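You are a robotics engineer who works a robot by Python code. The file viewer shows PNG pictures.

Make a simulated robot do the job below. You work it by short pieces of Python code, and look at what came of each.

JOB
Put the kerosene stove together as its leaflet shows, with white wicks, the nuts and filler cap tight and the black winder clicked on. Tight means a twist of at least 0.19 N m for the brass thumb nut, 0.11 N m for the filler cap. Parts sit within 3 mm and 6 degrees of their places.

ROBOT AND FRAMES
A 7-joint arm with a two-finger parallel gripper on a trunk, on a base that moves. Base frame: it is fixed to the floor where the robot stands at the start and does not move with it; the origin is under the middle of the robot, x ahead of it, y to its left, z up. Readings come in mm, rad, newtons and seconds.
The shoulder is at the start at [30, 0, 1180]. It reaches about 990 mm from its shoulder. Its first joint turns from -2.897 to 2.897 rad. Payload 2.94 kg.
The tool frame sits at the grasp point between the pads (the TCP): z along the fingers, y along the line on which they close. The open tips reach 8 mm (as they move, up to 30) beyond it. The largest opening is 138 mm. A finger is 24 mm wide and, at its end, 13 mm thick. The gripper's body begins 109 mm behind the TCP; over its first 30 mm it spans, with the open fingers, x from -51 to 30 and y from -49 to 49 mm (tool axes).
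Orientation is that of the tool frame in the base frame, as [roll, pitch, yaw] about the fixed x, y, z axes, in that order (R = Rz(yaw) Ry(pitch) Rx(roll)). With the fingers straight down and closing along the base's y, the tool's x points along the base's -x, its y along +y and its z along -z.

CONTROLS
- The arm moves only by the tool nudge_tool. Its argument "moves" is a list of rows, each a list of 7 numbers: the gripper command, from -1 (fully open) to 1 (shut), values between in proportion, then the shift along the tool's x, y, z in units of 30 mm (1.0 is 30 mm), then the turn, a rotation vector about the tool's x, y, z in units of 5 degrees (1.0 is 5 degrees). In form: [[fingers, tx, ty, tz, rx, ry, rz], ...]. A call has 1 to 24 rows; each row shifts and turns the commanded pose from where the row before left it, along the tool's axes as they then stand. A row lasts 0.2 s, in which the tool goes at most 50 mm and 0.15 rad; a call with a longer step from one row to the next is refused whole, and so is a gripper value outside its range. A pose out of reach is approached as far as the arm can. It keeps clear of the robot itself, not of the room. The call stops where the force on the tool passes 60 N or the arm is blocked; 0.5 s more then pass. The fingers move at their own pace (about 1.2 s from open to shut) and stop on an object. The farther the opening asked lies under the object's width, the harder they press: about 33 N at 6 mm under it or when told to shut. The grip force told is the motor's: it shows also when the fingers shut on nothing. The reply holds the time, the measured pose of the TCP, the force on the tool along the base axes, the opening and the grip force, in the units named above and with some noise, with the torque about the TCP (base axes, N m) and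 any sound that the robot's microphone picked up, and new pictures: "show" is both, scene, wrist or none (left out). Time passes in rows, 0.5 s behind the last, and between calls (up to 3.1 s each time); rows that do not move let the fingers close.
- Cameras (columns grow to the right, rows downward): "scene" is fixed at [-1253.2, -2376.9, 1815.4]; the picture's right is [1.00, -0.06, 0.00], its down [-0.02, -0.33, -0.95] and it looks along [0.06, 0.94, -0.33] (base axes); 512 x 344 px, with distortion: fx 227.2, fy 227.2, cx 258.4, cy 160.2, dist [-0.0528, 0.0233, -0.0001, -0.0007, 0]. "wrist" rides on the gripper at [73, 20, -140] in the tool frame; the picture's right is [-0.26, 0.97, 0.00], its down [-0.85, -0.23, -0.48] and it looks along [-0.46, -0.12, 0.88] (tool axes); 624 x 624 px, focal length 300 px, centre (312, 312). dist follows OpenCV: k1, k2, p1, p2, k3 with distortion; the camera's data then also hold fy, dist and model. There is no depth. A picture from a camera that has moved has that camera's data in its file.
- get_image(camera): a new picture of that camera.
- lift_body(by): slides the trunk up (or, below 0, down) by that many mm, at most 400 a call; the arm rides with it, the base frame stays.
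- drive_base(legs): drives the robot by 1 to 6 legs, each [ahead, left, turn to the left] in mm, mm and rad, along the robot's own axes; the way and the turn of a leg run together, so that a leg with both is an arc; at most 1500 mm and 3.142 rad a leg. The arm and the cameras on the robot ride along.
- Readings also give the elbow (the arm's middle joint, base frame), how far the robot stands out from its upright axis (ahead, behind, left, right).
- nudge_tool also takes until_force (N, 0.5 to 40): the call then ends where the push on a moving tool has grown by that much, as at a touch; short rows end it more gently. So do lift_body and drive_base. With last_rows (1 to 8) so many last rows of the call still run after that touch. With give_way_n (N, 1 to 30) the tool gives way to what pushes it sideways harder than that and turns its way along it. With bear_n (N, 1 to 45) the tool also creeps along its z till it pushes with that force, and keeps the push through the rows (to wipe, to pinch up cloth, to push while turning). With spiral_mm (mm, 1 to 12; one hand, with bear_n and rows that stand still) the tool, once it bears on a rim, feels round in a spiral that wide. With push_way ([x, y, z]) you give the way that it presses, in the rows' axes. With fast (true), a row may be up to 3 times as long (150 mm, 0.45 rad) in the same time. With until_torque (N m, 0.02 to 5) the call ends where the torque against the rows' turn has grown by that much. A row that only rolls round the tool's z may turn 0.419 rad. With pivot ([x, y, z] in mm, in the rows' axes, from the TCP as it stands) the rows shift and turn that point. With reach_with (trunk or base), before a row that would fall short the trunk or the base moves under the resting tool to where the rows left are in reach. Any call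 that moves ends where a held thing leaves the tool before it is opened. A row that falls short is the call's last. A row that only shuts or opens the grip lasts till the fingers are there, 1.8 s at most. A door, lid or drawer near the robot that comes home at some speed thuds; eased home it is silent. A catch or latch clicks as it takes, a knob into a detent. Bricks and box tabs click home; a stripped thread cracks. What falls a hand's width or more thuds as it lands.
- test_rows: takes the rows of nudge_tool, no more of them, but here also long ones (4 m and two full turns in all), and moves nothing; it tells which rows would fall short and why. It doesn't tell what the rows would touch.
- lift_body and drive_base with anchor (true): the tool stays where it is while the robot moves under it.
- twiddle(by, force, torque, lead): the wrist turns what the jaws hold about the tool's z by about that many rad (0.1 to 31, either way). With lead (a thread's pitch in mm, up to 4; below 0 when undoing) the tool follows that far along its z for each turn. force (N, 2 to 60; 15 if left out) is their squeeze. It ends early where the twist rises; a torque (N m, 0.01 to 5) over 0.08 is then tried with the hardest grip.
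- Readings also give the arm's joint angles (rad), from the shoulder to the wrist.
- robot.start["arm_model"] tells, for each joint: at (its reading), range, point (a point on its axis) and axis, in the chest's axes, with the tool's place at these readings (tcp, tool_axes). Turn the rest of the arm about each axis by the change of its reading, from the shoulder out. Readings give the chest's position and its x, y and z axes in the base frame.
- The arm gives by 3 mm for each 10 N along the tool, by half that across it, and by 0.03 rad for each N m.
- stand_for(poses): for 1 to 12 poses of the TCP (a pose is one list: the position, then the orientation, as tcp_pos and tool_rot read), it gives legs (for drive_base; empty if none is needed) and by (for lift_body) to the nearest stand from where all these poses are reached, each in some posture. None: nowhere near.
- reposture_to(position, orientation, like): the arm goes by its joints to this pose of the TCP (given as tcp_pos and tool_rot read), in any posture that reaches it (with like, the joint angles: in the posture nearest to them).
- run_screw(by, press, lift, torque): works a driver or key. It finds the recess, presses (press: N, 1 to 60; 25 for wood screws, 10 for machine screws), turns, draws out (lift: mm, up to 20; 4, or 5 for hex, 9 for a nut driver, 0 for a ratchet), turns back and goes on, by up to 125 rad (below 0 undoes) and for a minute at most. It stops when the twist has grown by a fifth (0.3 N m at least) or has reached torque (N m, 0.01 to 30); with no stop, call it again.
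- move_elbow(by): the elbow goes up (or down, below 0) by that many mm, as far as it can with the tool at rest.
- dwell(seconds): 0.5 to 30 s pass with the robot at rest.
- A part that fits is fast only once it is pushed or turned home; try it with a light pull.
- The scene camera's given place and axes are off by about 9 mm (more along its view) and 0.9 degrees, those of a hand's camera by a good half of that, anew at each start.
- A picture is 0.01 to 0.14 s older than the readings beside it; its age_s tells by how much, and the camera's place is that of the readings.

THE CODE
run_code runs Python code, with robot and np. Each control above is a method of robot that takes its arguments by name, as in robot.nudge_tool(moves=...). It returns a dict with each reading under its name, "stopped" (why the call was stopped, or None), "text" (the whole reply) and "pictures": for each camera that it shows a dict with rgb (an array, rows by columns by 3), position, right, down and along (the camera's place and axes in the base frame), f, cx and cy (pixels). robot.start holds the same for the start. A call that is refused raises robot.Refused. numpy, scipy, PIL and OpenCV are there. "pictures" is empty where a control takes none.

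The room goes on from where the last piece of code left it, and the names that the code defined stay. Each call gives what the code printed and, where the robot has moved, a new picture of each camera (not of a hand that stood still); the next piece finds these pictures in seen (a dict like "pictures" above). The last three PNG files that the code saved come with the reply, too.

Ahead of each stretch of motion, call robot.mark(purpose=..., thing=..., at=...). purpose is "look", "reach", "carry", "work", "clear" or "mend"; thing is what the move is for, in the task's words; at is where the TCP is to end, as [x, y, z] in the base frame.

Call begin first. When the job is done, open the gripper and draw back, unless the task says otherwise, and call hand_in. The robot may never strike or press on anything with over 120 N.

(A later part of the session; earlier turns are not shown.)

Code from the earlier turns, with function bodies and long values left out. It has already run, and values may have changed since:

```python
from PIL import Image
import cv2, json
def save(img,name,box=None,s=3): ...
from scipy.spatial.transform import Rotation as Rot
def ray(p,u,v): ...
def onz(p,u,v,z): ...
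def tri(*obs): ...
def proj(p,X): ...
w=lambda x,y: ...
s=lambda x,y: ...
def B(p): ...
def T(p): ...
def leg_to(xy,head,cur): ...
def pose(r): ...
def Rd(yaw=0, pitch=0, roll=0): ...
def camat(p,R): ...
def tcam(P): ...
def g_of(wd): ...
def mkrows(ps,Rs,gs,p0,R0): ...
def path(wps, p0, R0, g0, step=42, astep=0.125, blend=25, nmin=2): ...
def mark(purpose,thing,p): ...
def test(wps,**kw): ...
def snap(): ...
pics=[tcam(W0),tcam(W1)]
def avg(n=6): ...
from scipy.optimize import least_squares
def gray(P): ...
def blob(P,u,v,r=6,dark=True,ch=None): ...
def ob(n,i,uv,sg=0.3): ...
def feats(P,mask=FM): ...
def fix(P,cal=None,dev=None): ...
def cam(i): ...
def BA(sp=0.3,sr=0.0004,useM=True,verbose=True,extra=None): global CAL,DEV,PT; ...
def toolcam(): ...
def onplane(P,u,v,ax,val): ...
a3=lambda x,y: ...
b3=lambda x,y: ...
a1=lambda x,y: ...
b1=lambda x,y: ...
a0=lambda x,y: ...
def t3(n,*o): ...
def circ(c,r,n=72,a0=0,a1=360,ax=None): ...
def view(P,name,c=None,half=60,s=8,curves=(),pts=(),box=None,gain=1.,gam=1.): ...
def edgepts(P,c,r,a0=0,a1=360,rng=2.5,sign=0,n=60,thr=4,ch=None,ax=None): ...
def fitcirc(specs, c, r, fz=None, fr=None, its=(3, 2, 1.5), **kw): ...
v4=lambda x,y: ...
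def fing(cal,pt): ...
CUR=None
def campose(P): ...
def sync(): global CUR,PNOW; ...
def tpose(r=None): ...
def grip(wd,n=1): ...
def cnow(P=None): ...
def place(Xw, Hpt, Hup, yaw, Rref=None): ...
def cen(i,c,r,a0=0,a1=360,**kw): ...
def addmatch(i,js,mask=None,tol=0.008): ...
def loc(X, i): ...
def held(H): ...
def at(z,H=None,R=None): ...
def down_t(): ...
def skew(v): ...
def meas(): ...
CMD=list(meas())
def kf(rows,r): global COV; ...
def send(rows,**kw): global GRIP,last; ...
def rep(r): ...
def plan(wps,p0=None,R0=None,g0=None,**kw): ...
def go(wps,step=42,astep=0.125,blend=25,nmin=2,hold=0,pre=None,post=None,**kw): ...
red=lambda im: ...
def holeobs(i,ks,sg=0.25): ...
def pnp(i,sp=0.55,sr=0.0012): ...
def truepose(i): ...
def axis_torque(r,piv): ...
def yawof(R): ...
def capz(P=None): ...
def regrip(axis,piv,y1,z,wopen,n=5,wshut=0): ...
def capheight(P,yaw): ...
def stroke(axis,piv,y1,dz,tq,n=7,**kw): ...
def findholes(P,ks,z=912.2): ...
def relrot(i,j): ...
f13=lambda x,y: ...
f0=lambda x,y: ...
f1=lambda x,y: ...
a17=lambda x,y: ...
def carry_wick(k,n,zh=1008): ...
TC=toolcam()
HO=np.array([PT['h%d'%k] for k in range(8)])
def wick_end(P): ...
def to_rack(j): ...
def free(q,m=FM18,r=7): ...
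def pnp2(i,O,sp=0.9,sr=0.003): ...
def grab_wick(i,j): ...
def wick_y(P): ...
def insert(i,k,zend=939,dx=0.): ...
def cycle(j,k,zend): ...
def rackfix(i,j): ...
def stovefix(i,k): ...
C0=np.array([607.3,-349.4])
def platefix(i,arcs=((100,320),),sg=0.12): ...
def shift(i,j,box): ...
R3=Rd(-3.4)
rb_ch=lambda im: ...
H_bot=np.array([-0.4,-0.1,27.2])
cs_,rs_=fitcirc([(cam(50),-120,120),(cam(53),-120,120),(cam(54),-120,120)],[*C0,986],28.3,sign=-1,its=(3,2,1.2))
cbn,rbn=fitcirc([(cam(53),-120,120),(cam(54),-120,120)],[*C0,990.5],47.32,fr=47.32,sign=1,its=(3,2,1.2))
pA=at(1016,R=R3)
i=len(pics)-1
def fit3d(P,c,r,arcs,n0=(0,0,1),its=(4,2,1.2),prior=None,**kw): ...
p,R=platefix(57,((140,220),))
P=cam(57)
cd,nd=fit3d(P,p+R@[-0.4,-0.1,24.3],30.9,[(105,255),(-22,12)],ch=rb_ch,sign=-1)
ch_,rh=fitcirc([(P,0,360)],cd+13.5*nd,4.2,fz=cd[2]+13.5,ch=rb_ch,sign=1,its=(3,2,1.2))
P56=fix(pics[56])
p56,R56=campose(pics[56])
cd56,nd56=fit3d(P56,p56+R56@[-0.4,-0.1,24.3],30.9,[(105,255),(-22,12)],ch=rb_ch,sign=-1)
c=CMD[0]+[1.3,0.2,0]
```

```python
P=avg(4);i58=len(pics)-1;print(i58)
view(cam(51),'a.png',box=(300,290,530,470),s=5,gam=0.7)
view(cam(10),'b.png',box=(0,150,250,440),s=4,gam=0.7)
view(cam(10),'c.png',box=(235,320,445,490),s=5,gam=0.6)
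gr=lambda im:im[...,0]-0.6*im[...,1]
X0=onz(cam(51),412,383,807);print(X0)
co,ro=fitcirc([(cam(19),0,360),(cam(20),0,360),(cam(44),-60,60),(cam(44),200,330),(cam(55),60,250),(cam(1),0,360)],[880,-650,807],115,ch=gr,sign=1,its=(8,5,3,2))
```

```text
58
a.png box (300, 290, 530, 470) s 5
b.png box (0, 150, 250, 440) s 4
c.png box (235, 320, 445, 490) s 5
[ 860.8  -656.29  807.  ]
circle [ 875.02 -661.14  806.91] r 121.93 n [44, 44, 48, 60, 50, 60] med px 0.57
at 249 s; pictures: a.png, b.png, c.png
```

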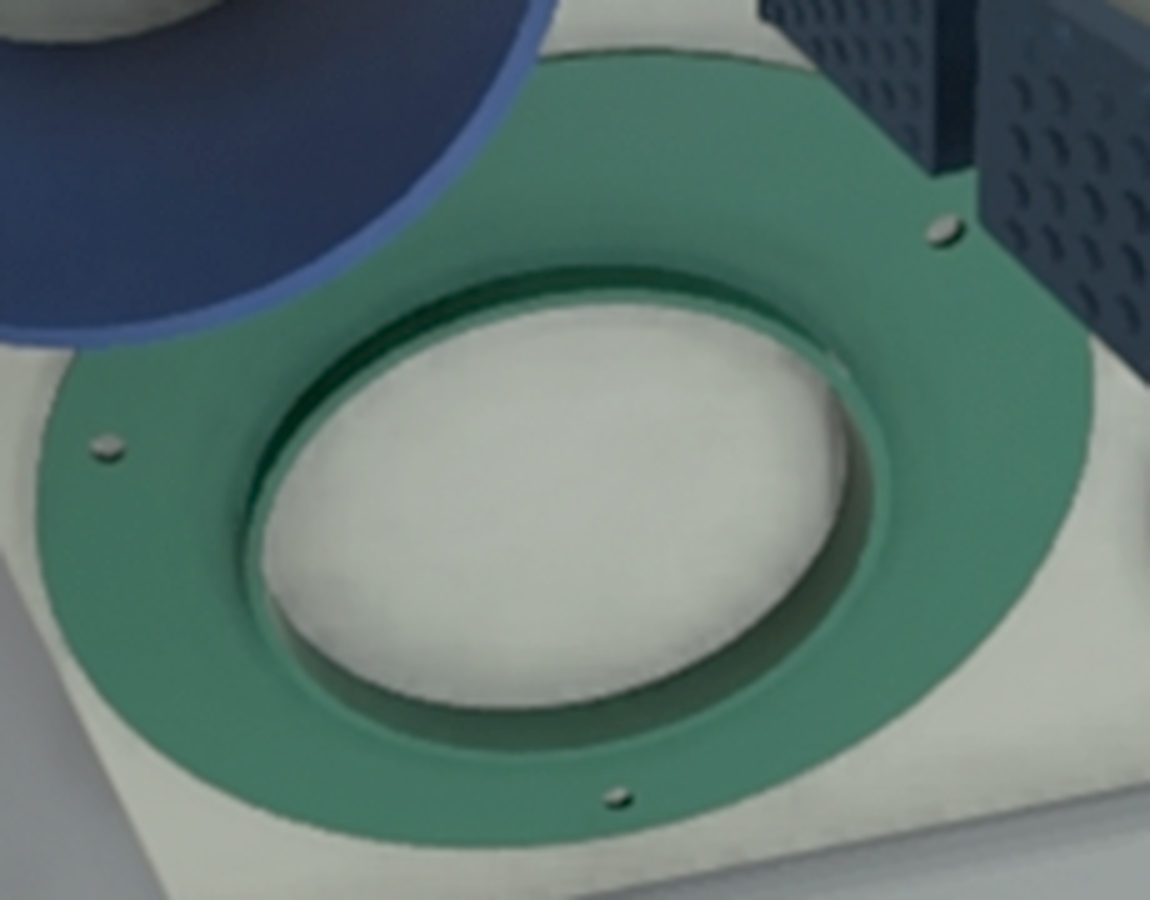

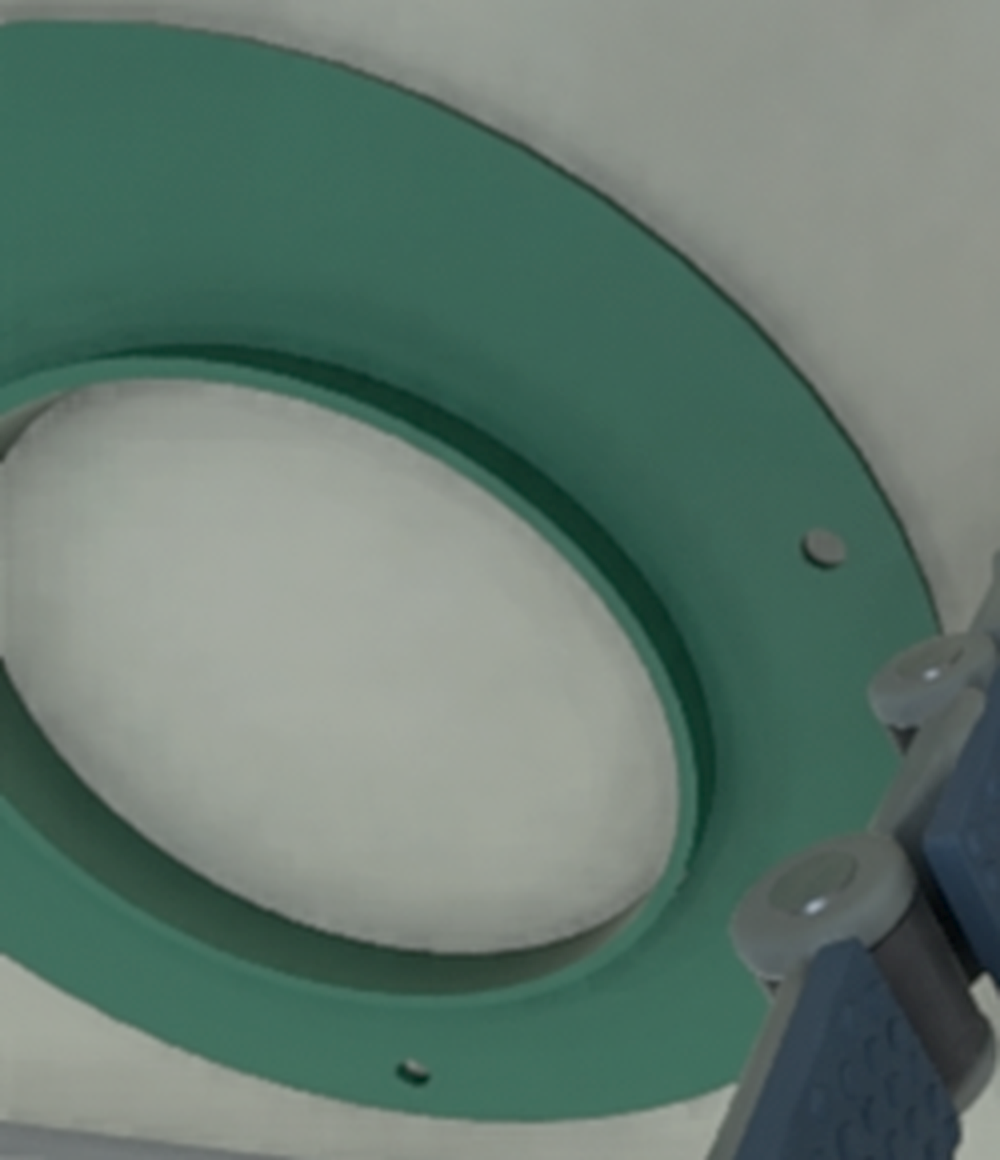

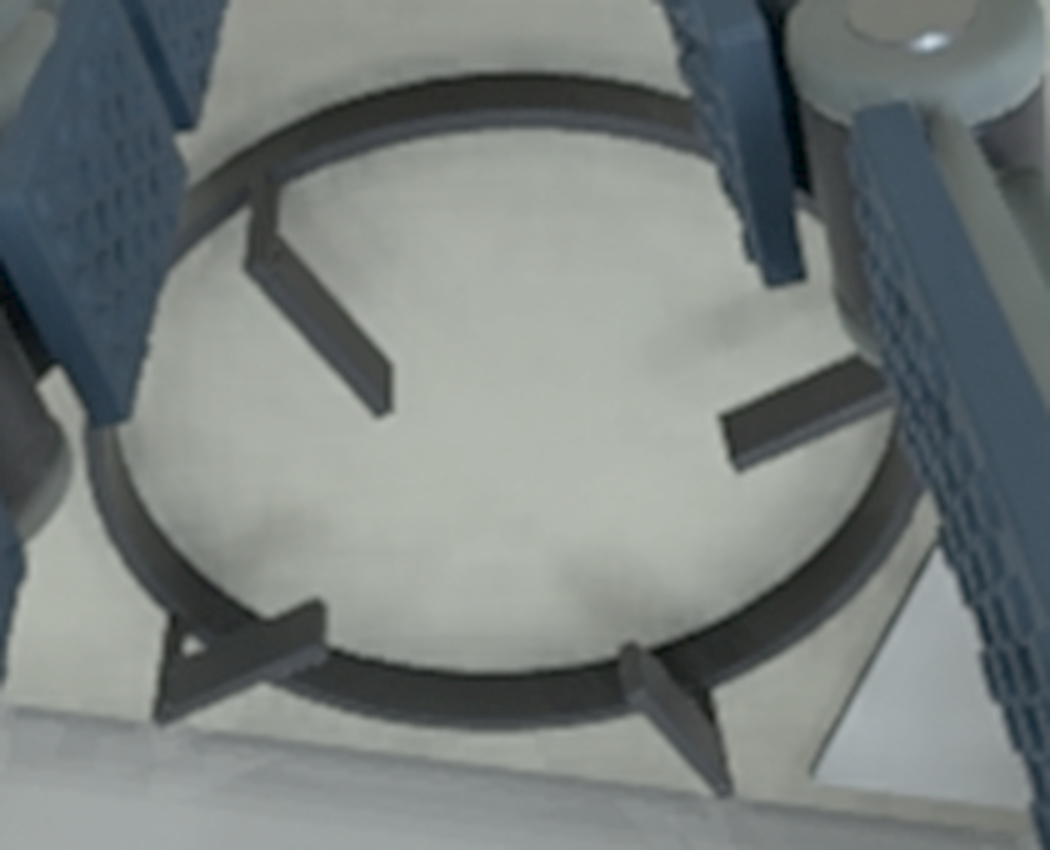

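```python
g51=lambda x,y:(300+x/5,290+y/5);g10=lambda x,y:(x/4,150+y/4);s10=lambda x,y:(235+x/5,320+y/5)
ZT=805.
for j in (10,51,55,1):
    arcs={10:(-20,140),51:(-100,60),55:(60,250),1:(0,360)}[j]
    fitcirc([(cam(j),*arcs)],[875,-661,808],122,fz=808,ch=gr,sign=1,its=(6,3,2))
# inner wall foot (far side) and lip top
cf,rf=fitcirc([(cam(51),-60,70),(cam(10),-70,30)],[875,-661,ZT],68,fz=ZT,sign=-1,its=(6,3,2))
cl,rl=fitcirc([(cam(51),130,260),(cam(10),90,190),(cam(52),130,260),(cam(1),130,230)],[875,-661,820],68,sign=-1,its=(6,3,2),fr=rf)
cl2,rl2=fitcirc([(cam(51),130,230),(cam(10),80,160)],cl,72,sign=-1,ch=lambda im:im[...,1],fz=cl[2],its=(2.5,1.5))
RH=[t3('holeA',(51,g51(945,231)),(10,g10(824,550)),(1,a1(787,981))),t3('holeB',(51,g51(618,798)),(10,g10(414,1072)),(1,a1(706,1234))),t3('holeC',(51,g51(108,449)),(1,a1(453,1057)))]
RH=np.array(RH);rc_=RH.mean(0);print(rc_,np.hypot(*(RH-rc_)[:,:2].T),np.degrees(np.arctan2((RH-rc_)[:,1],(RH-rc_)[:,0])))
view(cam(51),'a.png',box=(300,290,530,470),s=5,gam=0.7,curves=[circ(cf,rf),circ(cl,rl),circ(cl2,rl2),circ([*cl[:2],808],72)])
cp_,rp_=fitcirc([(cam(10),0,360),(cam(1),0,360),(cam(54),-120,120)],onz(cam(10),*s10(515,390),815),75,sign=-1,its=(8,5,3,2))
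view(cam(10),'b.png',box=(235,320,445,490),s=5,gam=0.6,curves=[circ(cp_,rp_)])
```

```text
circle [ 874.52 -661.19  808.  ] r 122.30 n [34] med px 0.13
circle [ 876.03 -661.16  808.  ] r 120.23 n [60] med px 0.13
circle [ 869.82 -659.    808.  ] r 118.80 n [49] med px 0.18
circle [ 873.67 -659.83  808.  ] r 120.44 n [60] med px 0.17
circle [ 876.01 -660.76  805.  ] r 67.61 n [60, 60] med px 0.14
circle [ 875.05 -661.12  816.4 ] r 67.61 n [60, 60, 55, 60] med px 0.38
circle [ 875.9  -661.11  816.4 ] r 71.69 n [60, 60] med px 0.14
holeA [ 823.1  -569.12  806.41] [0.52 0.22 0.72]
holeB [ 981.22 -661.46  807.13] [0.51 0.67 1.03]
holeC [ 823.23 -752.64  805.05] [0.68 0.68]
[ 875.85 -661.07  806.2 ] [106.01 105.37 105.61] [ 119.84   -0.21 -119.88]
a.png box (300, 290, 530, 470) s 5
circle [ 918.42 -446.14  808.72] r 72.04 n [42, 52, 53] med px 0.22
b.png box (235, 320, 445, 490) s 5
at 249 s; pictures: a.png, b.png
```

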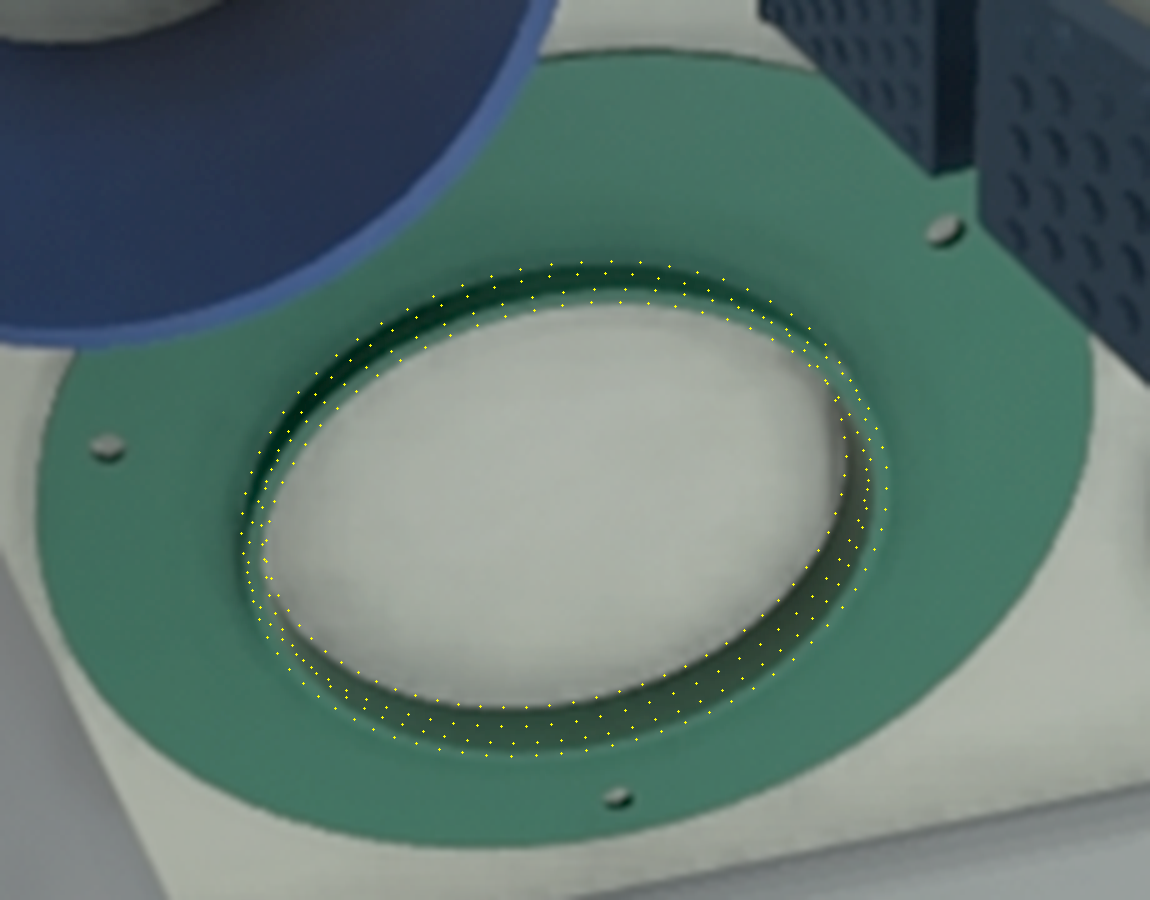

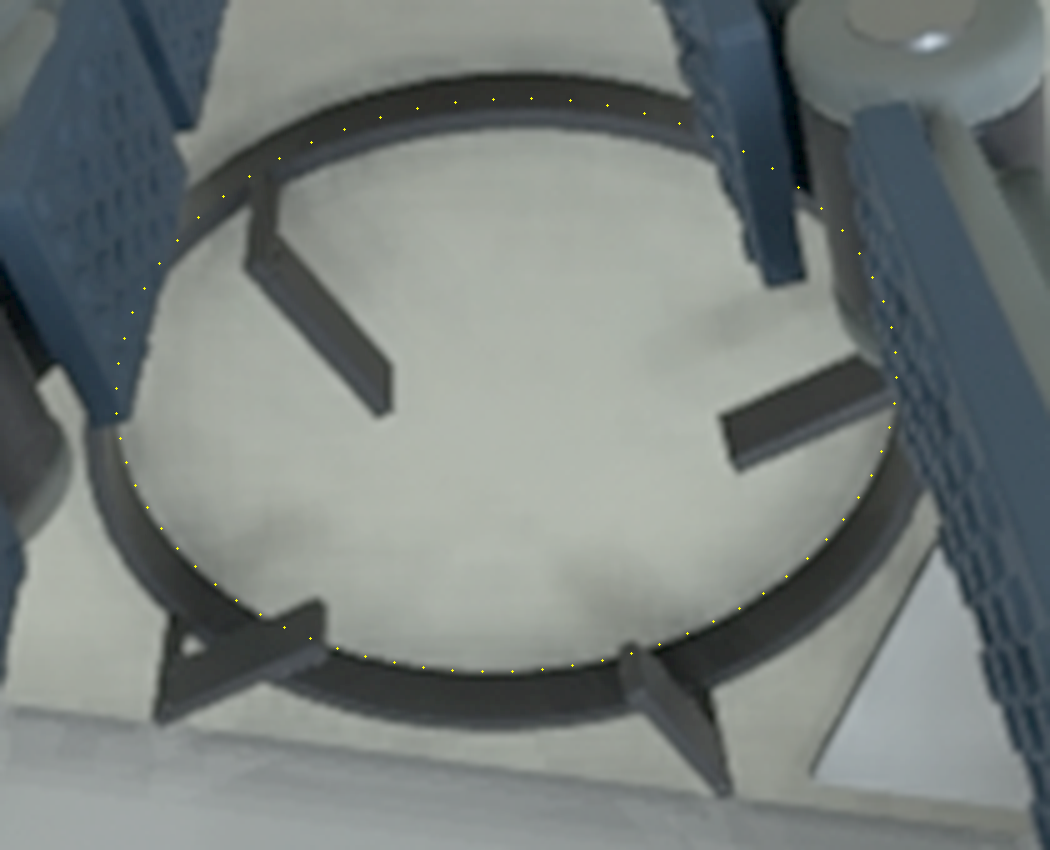

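```python
platefix(58,((145,215),))
ang0=np.degrees(np.arctan2(*(HO[4]-HO[0])[[1,0]]));print('stove angle',ang0)
ST=[np.array([*(C0+105.6*np.array([np.cos(a),np.sin(a)])),1009.]) for a in np.radians(ang0+np.array([0,120,240]))]
print(ST)
use=[19,24,44,47,50,53,54,57,58]
rows_=[]
for s_ in ST:
    rows_.append(np.hstack([view(cam(j),None,s_,13,6,pts=[s_],curves=[circ(s_-[0,0,14.5],7,24)]) for j in use]))
Image.fromarray(np.vstack(rows_)).save('a.png')
```

```text
circle [ 607.63 -349.41  902.37] r 69.95 n [60] med px 0.06
circle [ 607.74 -349.44  902.05] r 70.06 n [60] med px 0.07
pnp 58 [ 0.06  0.7  -0.05 -0.24  0.01 -0.07] res [-0. -0.]
stove angle -3.9254569490700524
[array([ 712.65, -356.63, 1009.  ]), array([ 560.88, -254.55, 1009.  ]), array([ 548.36, -437.02, 1009.  ])]
at 249 s; pictures: a.png
```

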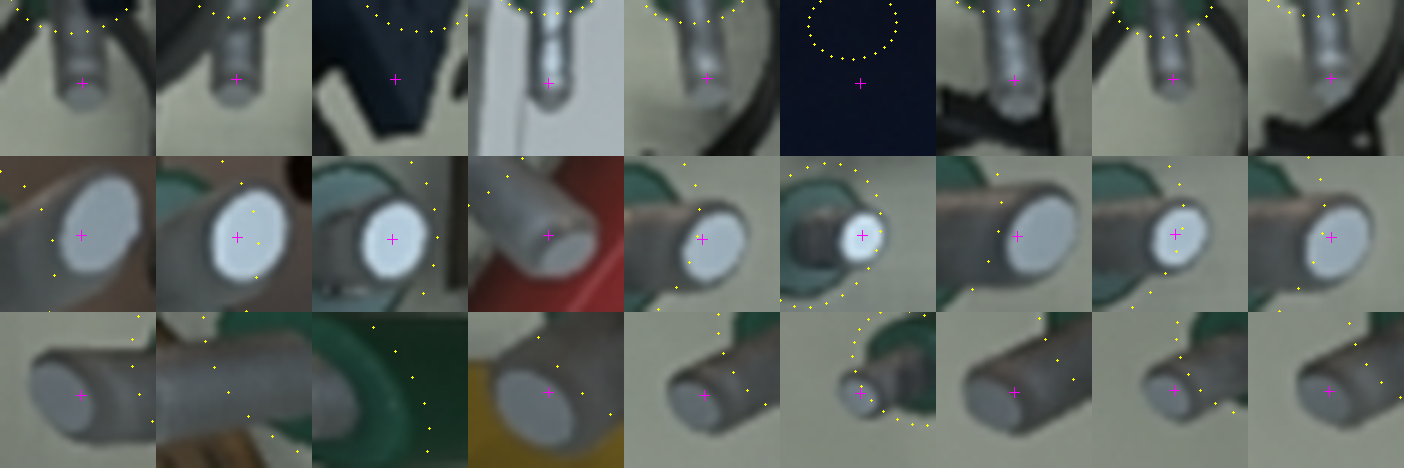

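```python
def cropo(P,c,half): q=proj(P,c);return np.array([int(np.clip(q[0]-half,0,624-2*half)),int(np.clip(q[1]-half,0,624-2*half))])
man={0:{19:(83,96),24:(236,93),50:(709,94),54:(1019,103),57:(1174,88),58:(1333,93)},
     1:{19:(100,224),24:(249,236),44:(393,238),47:(566,254),50:(715,247),53:(862,237),54:(1041,234),57:(1179,236),58:(1337,242)},
     2:{19:(60,398),47:(534,407),50:(696,406),53:(858,397),54:(993,401),57:(1167,396),58:(1323,400)}}
ST2=[]
for k,d in man.items():
    o=[(j,cropo(cam(j),ST[k],13)+(np.array(xy)-[156*use.index(j),156*k])/6) for j,xy in d.items()]
    ST2.append(t3('stud%d'%k,*o))
    print([np.round(onz(cam(j),*uv,1010.8)[:2],1) for j,uv in o])
ST2=np.array(ST2);c_=ST2.mean(0);print(c_,np.hypot(*(ST2-c_)[:,:2].T),np.degrees(np.arctan2((ST2-c_)[:,1],(ST2-c_)[:,0])))
fitcirc([(cam(24),0,360),(cam(44),0,360),(cam(57),0,360)],ST2[1],3,fz=ST2[1][2],sign=-1,its=(2,1.2))
fitcirc([(cam(53),0,360),(cam(44),0,360),(cam(57),200,380),(cam(54),200,380)],ST2[1]-[0,0,16],7,fr=7,its=(4,2,1.2))
```

```text
stud0 [ 710.56 -356.23 1012.79] [0.15 0.4  0.15 0.46 0.27 0.14]
[array([ 712.5, -356.7]), array([ 712.6, -356.6]), array([ 713.1, -356.8]), array([ 714. , -356.7]), array([ 712.3, -356.7]), array([ 712.9, -356.7])]
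stud1 [ 560.85 -255.35 1012.09] [0.11 0.34 0.08 0.25 0.33 0.31 0.44 0.29 0.41]
[array([ 560.8, -254.6]), array([ 561.1, -254.6]), array([ 560.9, -255. ]), array([ 561.4, -253.7]), array([ 561.4, -254.6]), array([ 560.8, -255.2]), array([ 560.9, -254.2]), array([ 560.8, -255.1]), array([ 561. , -255.2])]
stud2 [ 548.51 -436.67 1011.17] [0.14 0.27 0.24 0.28 0.44 0.14 0.36]
[array([ 548.5, -437.1]), array([ 548.7, -437.2]), array([ 548.8, -436.9]), array([ 548.5, -436.6]), array([ 548.3, -437.4]), array([ 548.4, -436.8]), array([ 548.7, -436.6])]
[ 606.64 -349.42 1012.02] [104.14 104.62 104.84] [  -3.75  115.96 -123.67]
circle [ 560.62 -255.05 1012.09] r 2.46 n [35, 32, 30] med px 0.26
circle [ 560.61 -252.57  991.45] r 7.00 n [38, 32, 44, 24] med px 0.30
at 249 s; pictures: none, as the robot has not moved
```

```python
STUD=np.array([[712.6,-356.6,1011.3],[560.9,-254.9,1011.3],[548.5,-436.9,1011.3]])
c=CMD[0].copy();Rg=Rd(-90);ringc=np.array([875.9,-661.1,807.7]);pg=np.array([ringc[0]-94.05,ringc[1],823.])
wps=[(c+[0,0,42],R3,g_of(30)),([680,-480,1050],Rd(-30),g_of(50)),([770,-640,940],Rd(-80),g_of(68)),(pg+[0,0,50],Rg,g_of(68))]
test(wps+[(pg,Rg,g_of(68))])
mark('clear','brass flame spreader',c+[0,0,42]);grip(27)
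mark('reach','green top ring',pg)
go(wps,step=40,blend=25)
P=avg(4);i=len(pics)-1;print(i)
view(cam(i),'a.png',box=(200,100,624,524),s=2,curves=[circ(ringc,120.5,200),circ([*ringc[:2],817],67.6,120)],pts=list(RH))
```

```text
every row is in reach
t 249.7 p [ 607.24 -348.37 1012.51] yaw -3.4 z [    3    -1 -1000] F [-0.26 -0.66  2.3 ] M [-0.02  0.01 -0.01] w 26.7 0.2 q [-0.67  0.47 -0.74  1.96  0.41  0.86 -0.24]
   >> mean force: [0.01, -0.32, 1.2]
   err mm [-0.23 -0.39  1.48] mrad [-0.85 -3.41 -0.11]
t 253.4 p [ 780.43 -661.29  873.27] yaw -89.9 z [   -2    -1 -1000] F [-1.09 -0.29 -0.2 ] M [ 0.   -0.04  0.01] w 68.2 0.1 q [ 0.14  1.34 -0.82  0.82  0.85  1.24  0.82]
   err mm [-1.42 -0.19  0.27] mrad [-0.55  1.95  1.84]
59
a.png box (200, 100, 624, 524) s 2
at 253 s; pictures: scene, wrist, a.png
```

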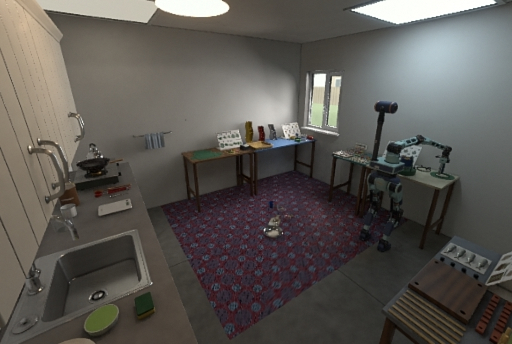

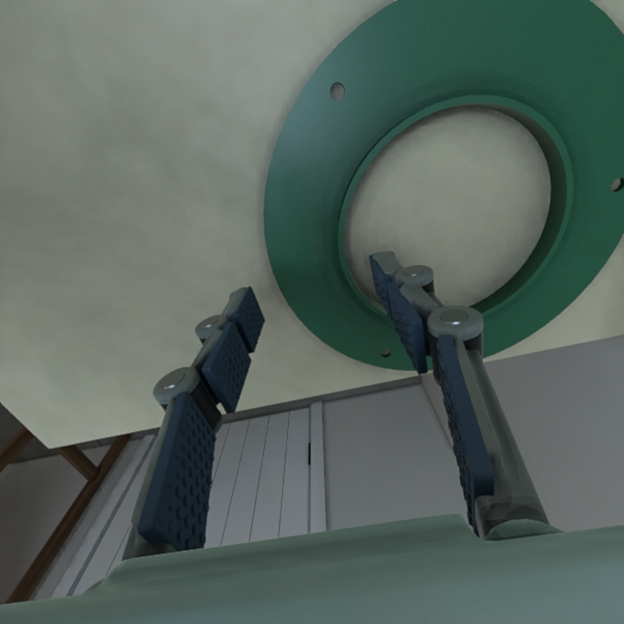

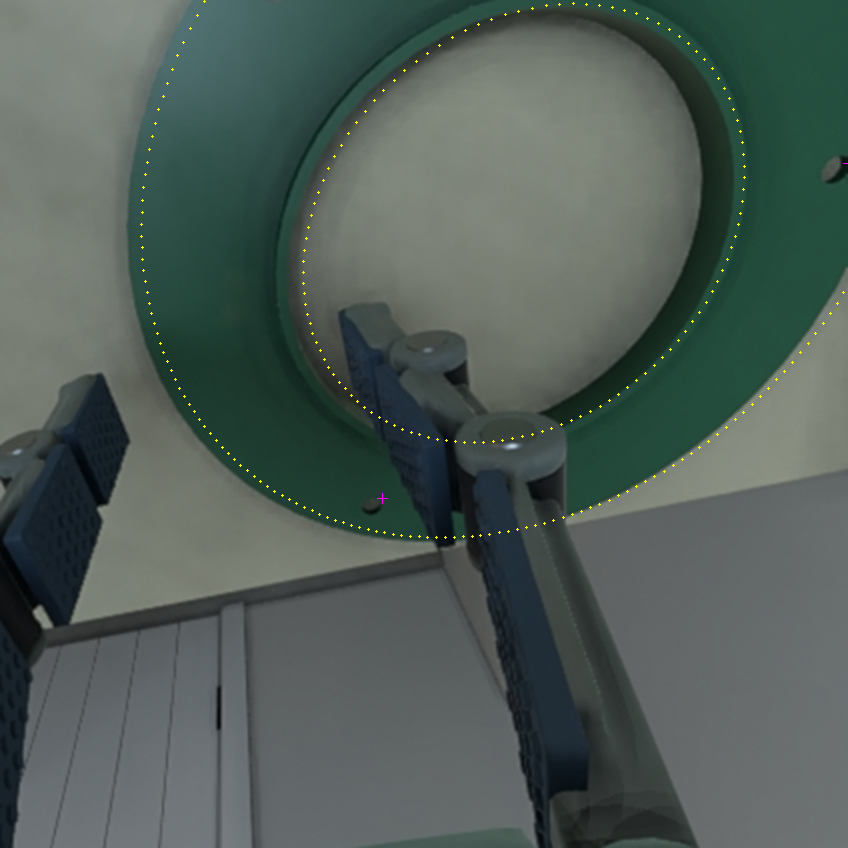

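```python
P=fix(pics[59])
co,ro=fitcirc([(P,110,255),(P,-50,-10),(P,45,75)],[871,-661,807.7],120.5,fz=807.7,ch=gr,sign=1,its=(8,4,2,1.2))
cf,rf=fitcirc([(P,-50,60)],[871,-661,805],67.6,fz=805,ch=gr,sign=-1,its=(8,4,2,1.2))
cl,rl=fitcirc([(P,100,215)],[871,-661,817],67.6,fz=817,ch=gr,sign=-1,its=(8,4,2,1.2))
hs=[]
for uv in [(337.5,91.5),(617,184.5),(385.5,353)]:
    c_,r_=fitcirc([(P,0,360)],onz(P,*uv,807.7),4.5,fz=807.7,ch=gr,sign=-1,its=(3,2,1.2),thr=1);hs.append(c_)
hs=np.array(hs);c_=hs.mean(0);print(c_,np.hypot(*(hs-c_)[:,:2].T),np.degrees(np.arctan2((hs-c_)[:,1],(hs-c_)[:,0])))
a=view(P,None,hs[0],16,12,curves=[circ(hs[0],4.5,30)],gam=.6);b=view(P,None,hs[1],16,12,curves=[circ(hs[1],4.5,30)],gam=.6);c=view(P,None,hs[2],16,12,curves=[circ(hs[2],4.5,30)],gam=.6)
Image.fromarray(np.hstack([a,b,c])).save('a.png')
view(P,'b.png',box=(240,60,624,400),s=3,curves=[circ(co,ro,200),circ(cl,rl,120),circ(cf,rf,120)],gam=0.7)
print(CUR[0]-CMD[0])
```

```text
circle [ 871.28 -661.58  807.7 ] r 121.05 n [60, 48, 12] med px 0.07
circle [ 870.89 -661.36  805.  ] r 68.46 n [60] med px 0.07
circle [ 871.14 -662.17  817.  ] r 68.51 n [59] med px 0.21
circle [ 818.91 -569.66  807.7 ] r 3.60 n [59] med px 0.15
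circle [ 975.77 -661.31  807.7 ] r 2.75 n [57] med px 0.32
circle [ 817.73 -752.09  807.7 ] r 3.07 n [60] med px 0.11
[ 870.8  -661.02  807.7 ] [105.07 104.97 105.41] [ 119.6    -0.16 -120.23]
b.png box (240, 60, 624, 400) s 3
[-0.58 -0.63  0.35]
at 253 s; pictures: a.png, b.png
```

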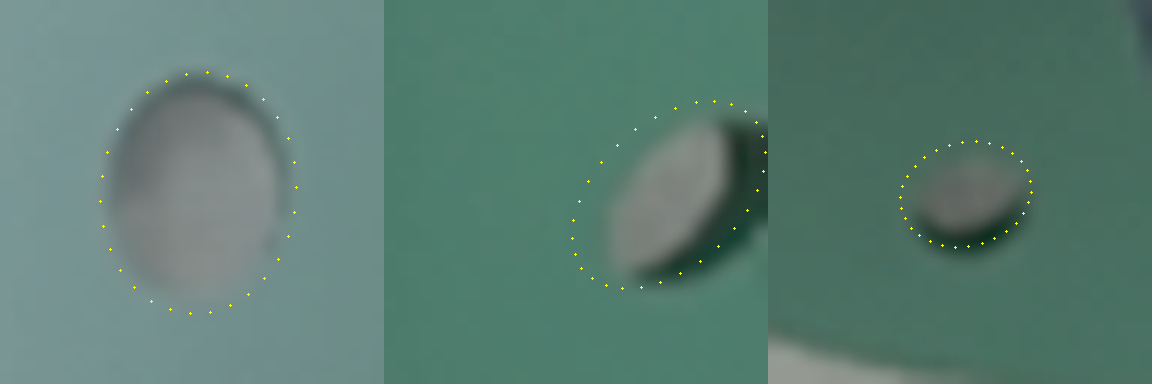

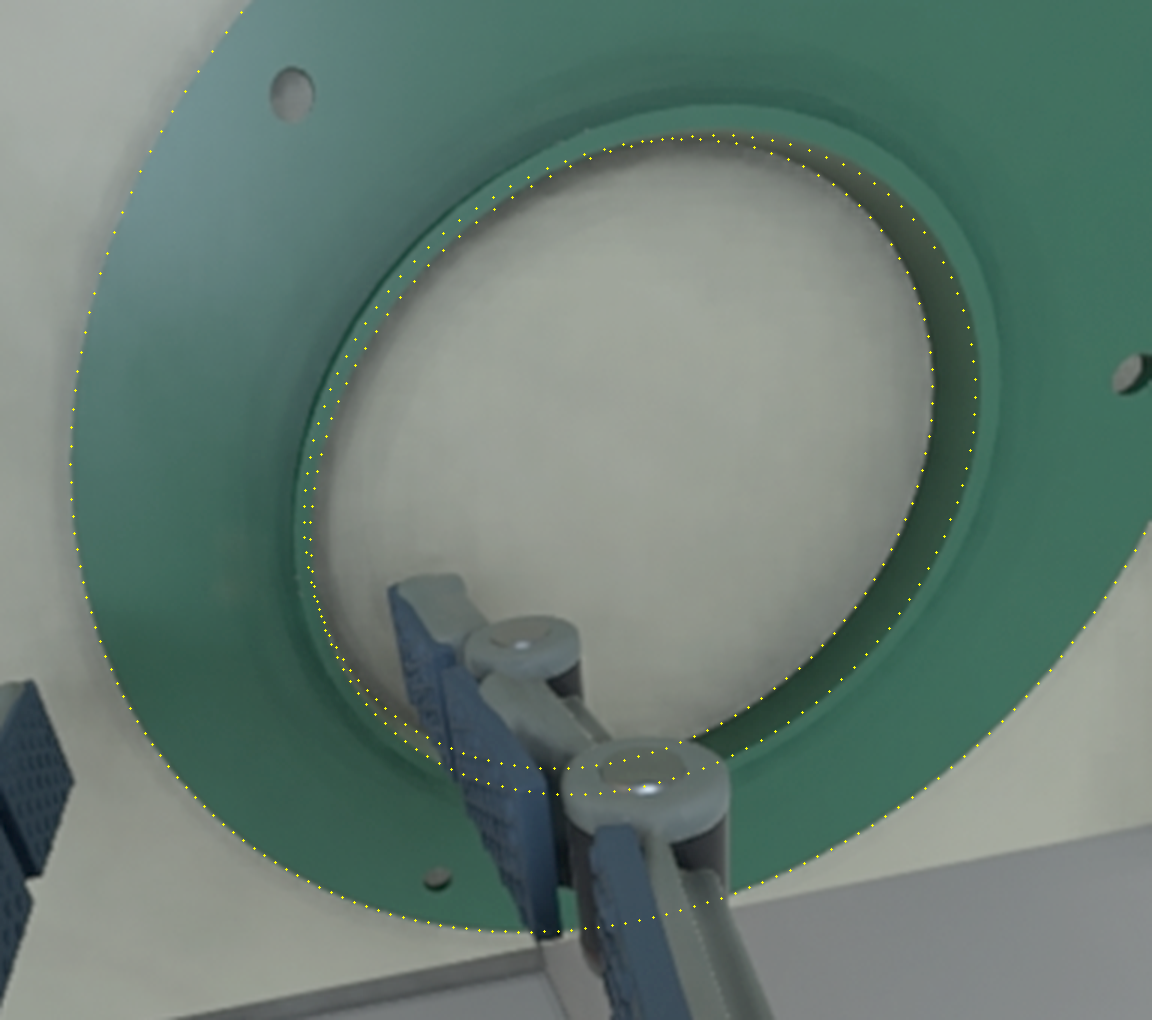

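```python
b=(CUR[0]-CMD[0])*[1,1,0];pg=np.array([777.0,-661.4,821.])-b
go([(pg+[0,0,25],Rg,g_of(64)),(pg+[0,0,12],Rg,g_of(63))],step=20,blend=3)
r=go([(pg,Rg,g_of(63))],step=3,until_force=3)
P=avg(4);i=len(pics)-1;print(i)
view(fix(P),'a.png',box=(200,200,440,400),s=5,gam=0.7)
```

```text
t 254.5 p [ 777.96 -660.81  831.78] yaw -89.9 z [   -4     1 -1000] F [ 0.3   0.52 -0.6 ] M [-0.02  0.02 -0.02] w 62.9 0.2 q [ 0.15  1.4  -0.79  0.81  0.86  1.18  0.82]
   err mm [ 0.38 -0.04 -1.22] mrad [0.73 3.88 2.39]
t 255.9 p [ 777.87 -660.77  829.46] yaw -90.0 z [   -1    -1 -1000] F [-0.93  0.19  1.2 ] M [-0.   -0.02  0.01] w 62.9 0.1 q [ 0.15  1.4  -0.79  0.81  0.85  1.18  0.82]
   >> stopped in row 4: the force on the tool changed by as much as was asked; the commanded pose now lies on the row's line, as far along as the tool got
60
a.png box (200, 200, 440, 400) s 5
at 256 s; pictures: scene, wrist, a.png
```

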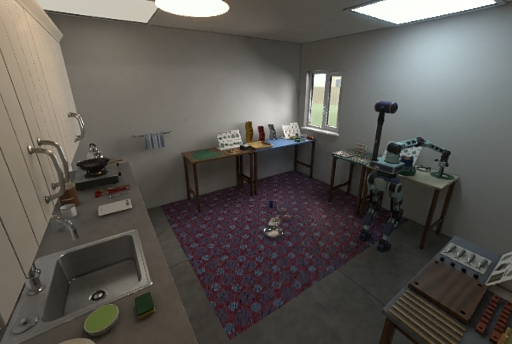

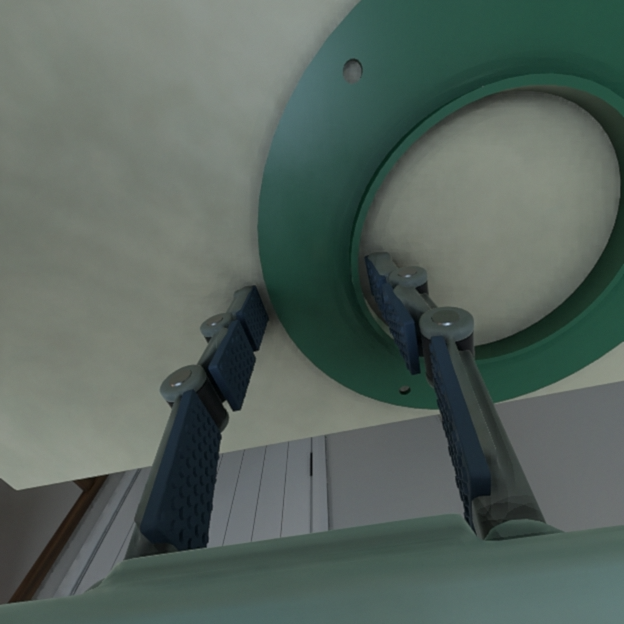

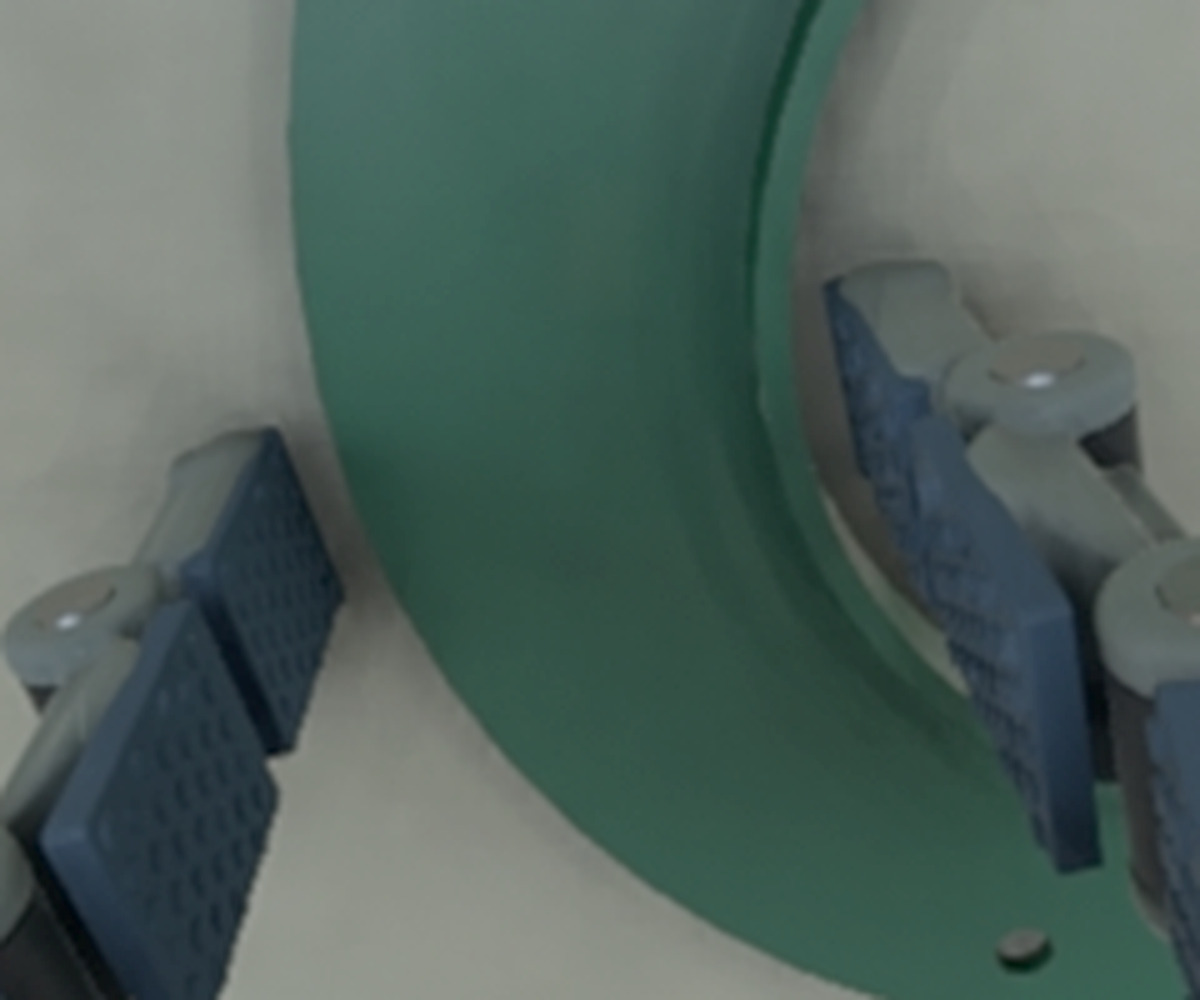

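```python
P=fix(pics[60]);p,R=campose(pics[60])
co,ro=fitcirc([(P,125,255),(P,275,300)],[871.2,-661.4,807.7],121.05,fr=121.05,ch=gr,sign=1,its=(6,3,2,1.2))
cf,rf=fitcirc([(P,-70,60)],[871,-661,805],68.46,fr=68.46,ch=gr,sign=-1,its=(6,3,2,1.2))
h0_,_=fitcirc([(P,0,360)],onz(P,352.5,70.5,807.7),3.6,fz=807.7,ch=gr,sign=-1,its=(3,2,1.2),thr=1)
print('tcp',p,'plate top in tool',R.T@(co-p),'foot in tool',R.T@(cf-p))
f=lambda x,y:(200+x/5,200+y/5)
print(onplane(TC,*f(826,287),0,12),onplane(TC,*f(277,428),0,12),onplane(TC,*f(346,598),0,-12),onplane(TC,*f(277,428),1,-31.5),onplane(TC,*f(346,598),1,-31.5))
```

```text
circle [ 871.65 -660.02  808.91] r 121.05 n [60, 60] med px 0.10
circle [ 870.92 -659.86  805.85] r 68.46 n [60] med px 0.08
circle [ 818.93 -568.15  807.7 ] r 3.85 n [58] med px 0.15
tcp [ 777.34 -660.3   829.72] plate top in tool [ 0.33 94.36 20.58] foot in tool [ 0.5  93.64 23.63]
[12.   31.76 19.54] [ 12.   -31.77  20.15] [-12.   -32.05  21.41] [ 12.31 -31.5   19.31] [-11.11 -31.5   19.69]
at 256 s; pictures: none, as the robot has not moved
```

```python
r=go([(CMD[0]+[0,0,-6],Rg,g_of(63))],step=1.5,until_force=5,hold=2)
P=avg(4);i=len(pics)-1;print(i);P=fix(P);p,R=campose(pics[i])
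co,ro=fitcirc([(P,125,255),(P,275,300)],[871.2,-660.4,807.7],121.05,fr=121.05,ch=gr,sign=1,its=(6,3,2,1.2));print('plate top in tool',R.T@(co-p))
```

```text
t 257.2 p [ 777.93 -660.68  829.51] yaw -90.0 z [   -1    -1 -1000] F [-0.24 -0.21  1.3 ] M [-0.03 -0.02  0.02] w 62.9 0.0 q [ 0.15  1.4  -0.79  0.81  0.85  1.18  0.82]
   >> stopped in row 4: the force on the tool changed by as much as was asked; the commanded pose now lies on the row's line, as far along as the tool got
61
circle [ 871.7  -659.98  808.99] r 121.05 n [60, 60] med px 0.09
plate top in tool [ 0.26 94.32 20.6 ]
at 257 s; pictures: scene, wrist
```

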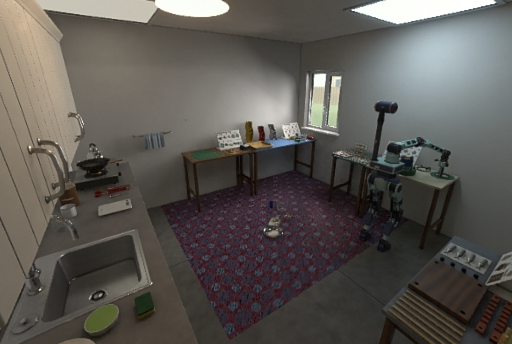

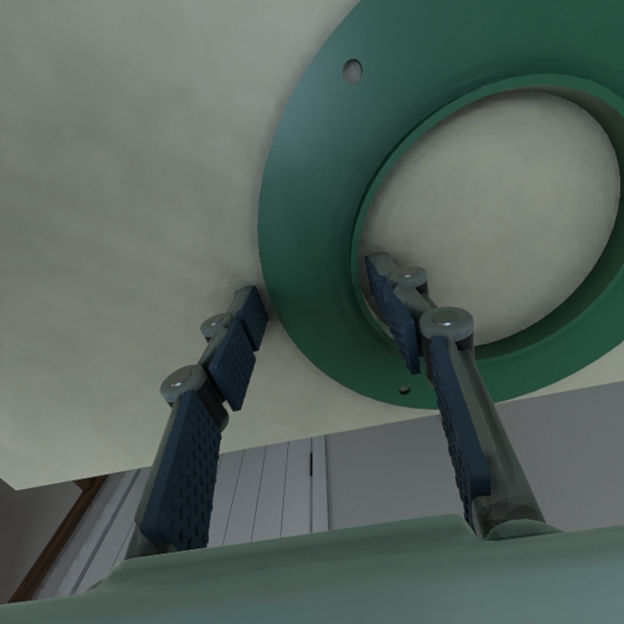

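```python
grip(0)
P=avg(4);i62=len(pics)-1;print(i62)
def ringpose(i,c0=None,n0=(0,0,1)):
    P=fix(pics[i]);p,R=campose(pics[i]);y=yawof(R)+90
    c,n=fit3d(P,p+R@[0.3,94.3,20.6] if c0 is None else p+R@c0,121.05,[(125+y,255+y),(277+y,300+y)],n0=n0,ch=gr,sign=1,its=(8,4,2,1.2))
    print('  in tool',R.T@(c-p),np.round(R.T@n*1000));return R.T@(c-p),R.T@n
hc0,hn0=ringpose(i62)
mark('carry','green top ring',[513,-343,1016])
go([(CMD[0]+[0,0,25],Rg,1)],step=8)
P=avg(4);i63=len(pics)-1
hc,hn=ringpose(i63,hc0)
```

```text
t 258.0 p [ 778.4  -661.11  829.78] yaw -89.9 z [    1    -1 -1000] F [0.88 0.53 2.5 ] M [0.06 0.18 0.02] w 50.5 32.1 q [ 0.15  1.4  -0.78  0.81  0.85  1.17  0.82]
   >> mean force: [-0.14, 0.0, 2.2]
   err mm [ 0.46 -0.43  0.27] mrad [-0.96 -1.35  1.06]
62
circle3d [ 872.09 -660.98  808.49] n [   2.    1. 1000.] med 0.11 113
  in tool [ 0.23 93.66 21.58] [    0.     2. -1000.]
t 259.8 p [ 777.76 -660.85  853.41] yaw -90.0 z [   -1     2 -1000] F [ 1.03 -0.02 -2.7 ] M [-0.03  0.27 -0.02] w 50.5 32.1 q [ 0.15  1.35 -0.79  0.83  0.84  1.2   0.81]
   err mm [-0.41  0.05 -1.24] mrad [2.01 0.7  0.73]
circle3d [ 871.83 -660.47  832.52] n [   3.    0. 1000.] med 0.09 112
  in tool [ 0.03 93.6  21.82] [    3.     1. -1000.]
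at 260 s; pictures: scene, wrist
```

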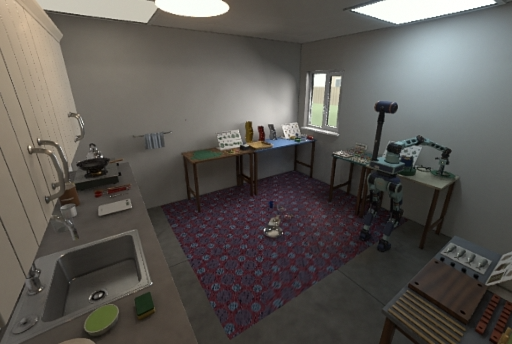

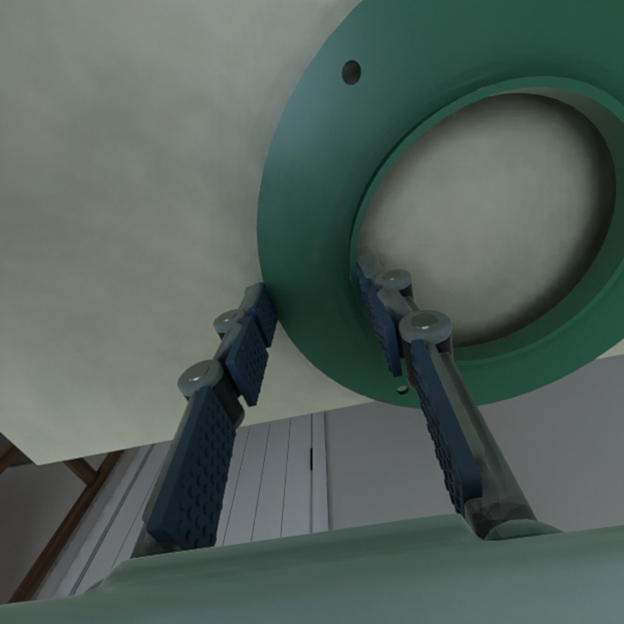

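```python
P=fix(pics[i63]);p,R=campose(pics[i63]);zc_=(p+R@hc)[2]
hA,rA=fitcirc([(P,0,360)],onz(P,351.5,72,zc_),4.0,fz=zc_,ch=gr,sign=-1,its=(3,2,1.2),thr=1)
hAt=R.T@(hA-p);print(hAt,np.hypot(*(hAt-hc)[:2]),np.degrees(np.arctan2(*(hAt-hc)[[1,0]])))
# target orientation: hole A onto stud L
def ringtarget(z):
    Rr=Rd(-90);v=(Rr@(hAt-hc))[:2];w_=STUD[1,:2]-STUD.mean(0)[:2]
    Rr=Rd(-90+np.degrees(np.arctan2(w_[1],w_[0])-np.arctan2(v[1],v[0])))
    return np.array([*STUD.mean(0)[:2],z])-Rr@hc,Rr
pT,RT_=ringtarget(1040);print(pT,yawof(RT_))
img=pics[i63]['rgb'].copy()
for k,(du,dv) in enumerate([(60,-30),(90,-45),(120,-60)]):
    C=fix(camat(pT+[du,dv,0],RT_))
    for q in proj(C,STUD): cv2.circle(img,tuple(int(x) for x in q),4,[(255,0,0),(255,255,0),(0,255,255)][k],1)
save(img,'a.png',None,1.3)
```

```text
circle [ 819.4  -568.32  832.52] r 3.45 n [60] med px 0.14
[92.23 41.27 22.2 ] 106.01580341153569 -29.573079058904398
[ 513.9  -343.91 1061.82] -93.42150375977391
at 260 s; pictures: a.png
```

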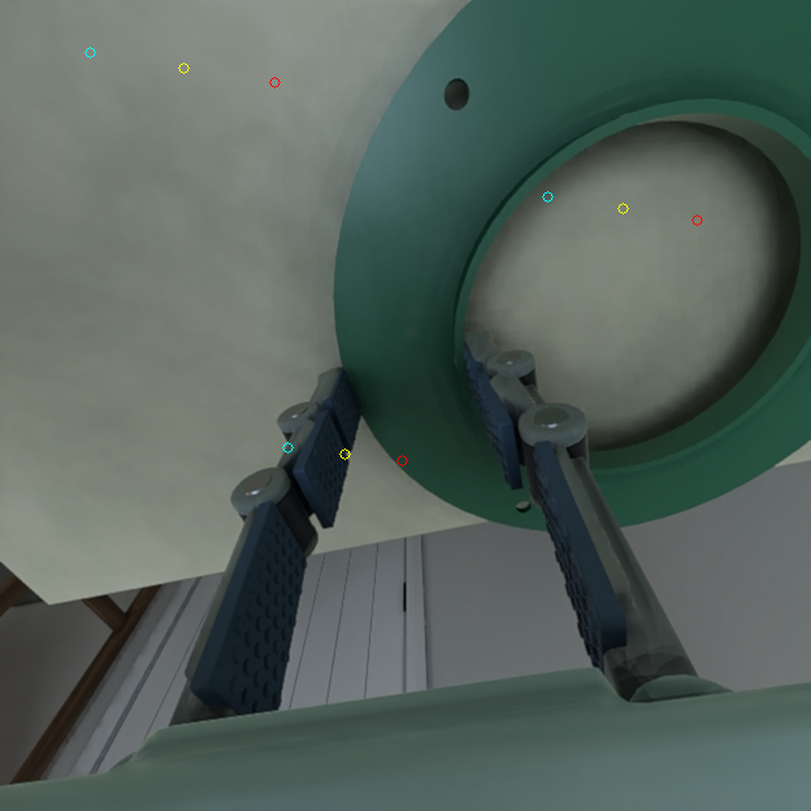

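```python
c=CMD[0].copy()
wps=[(c+[-8,10,90],Rg,1),([725,-590,1060],Rg,1),([640,-440,1066],RT_,1),(pT+[70,-35,0],RT_,1)]
go(wps,step=27,blend=40)
P=avg(4);i=len(pics)-1;print(i)
hc2,hn2=ringpose(i,hc)
ims=[view(cam(i),None,s_,20,10,pts=[s_],gam=0.8) for s_ in STUD];print([cropo(cam(i),s_,20) for s_ in STUD])
Image.fromarray(np.hstack(ims)).save('a.png')
```

```text
t 264.2 p [ 583.8  -378.47 1061.06] yaw -93.1 z [   -2     1 -1000] F [-0.3  -0.52 -2.  ] M [ 0.01  0.25 -0.02] w 50.5 32.4 q [-0.95  0.49 -1.19  1.99  0.53  1.02  1.13]
   err mm [-0.1   0.44 -0.76] mrad [0.83 1.92 5.87]
64
circle3d [ 676.87 -384.57 1037.73] n [  -6.    9. 1000.] med 0.10 98
  in tool [-1.15 92.71 23.46] [    9.    -9. -1000.]
[array([497, 149]), array([169,  40]), array([274, 333])]
at 264 s; pictures: scene, wrist, a.png
```

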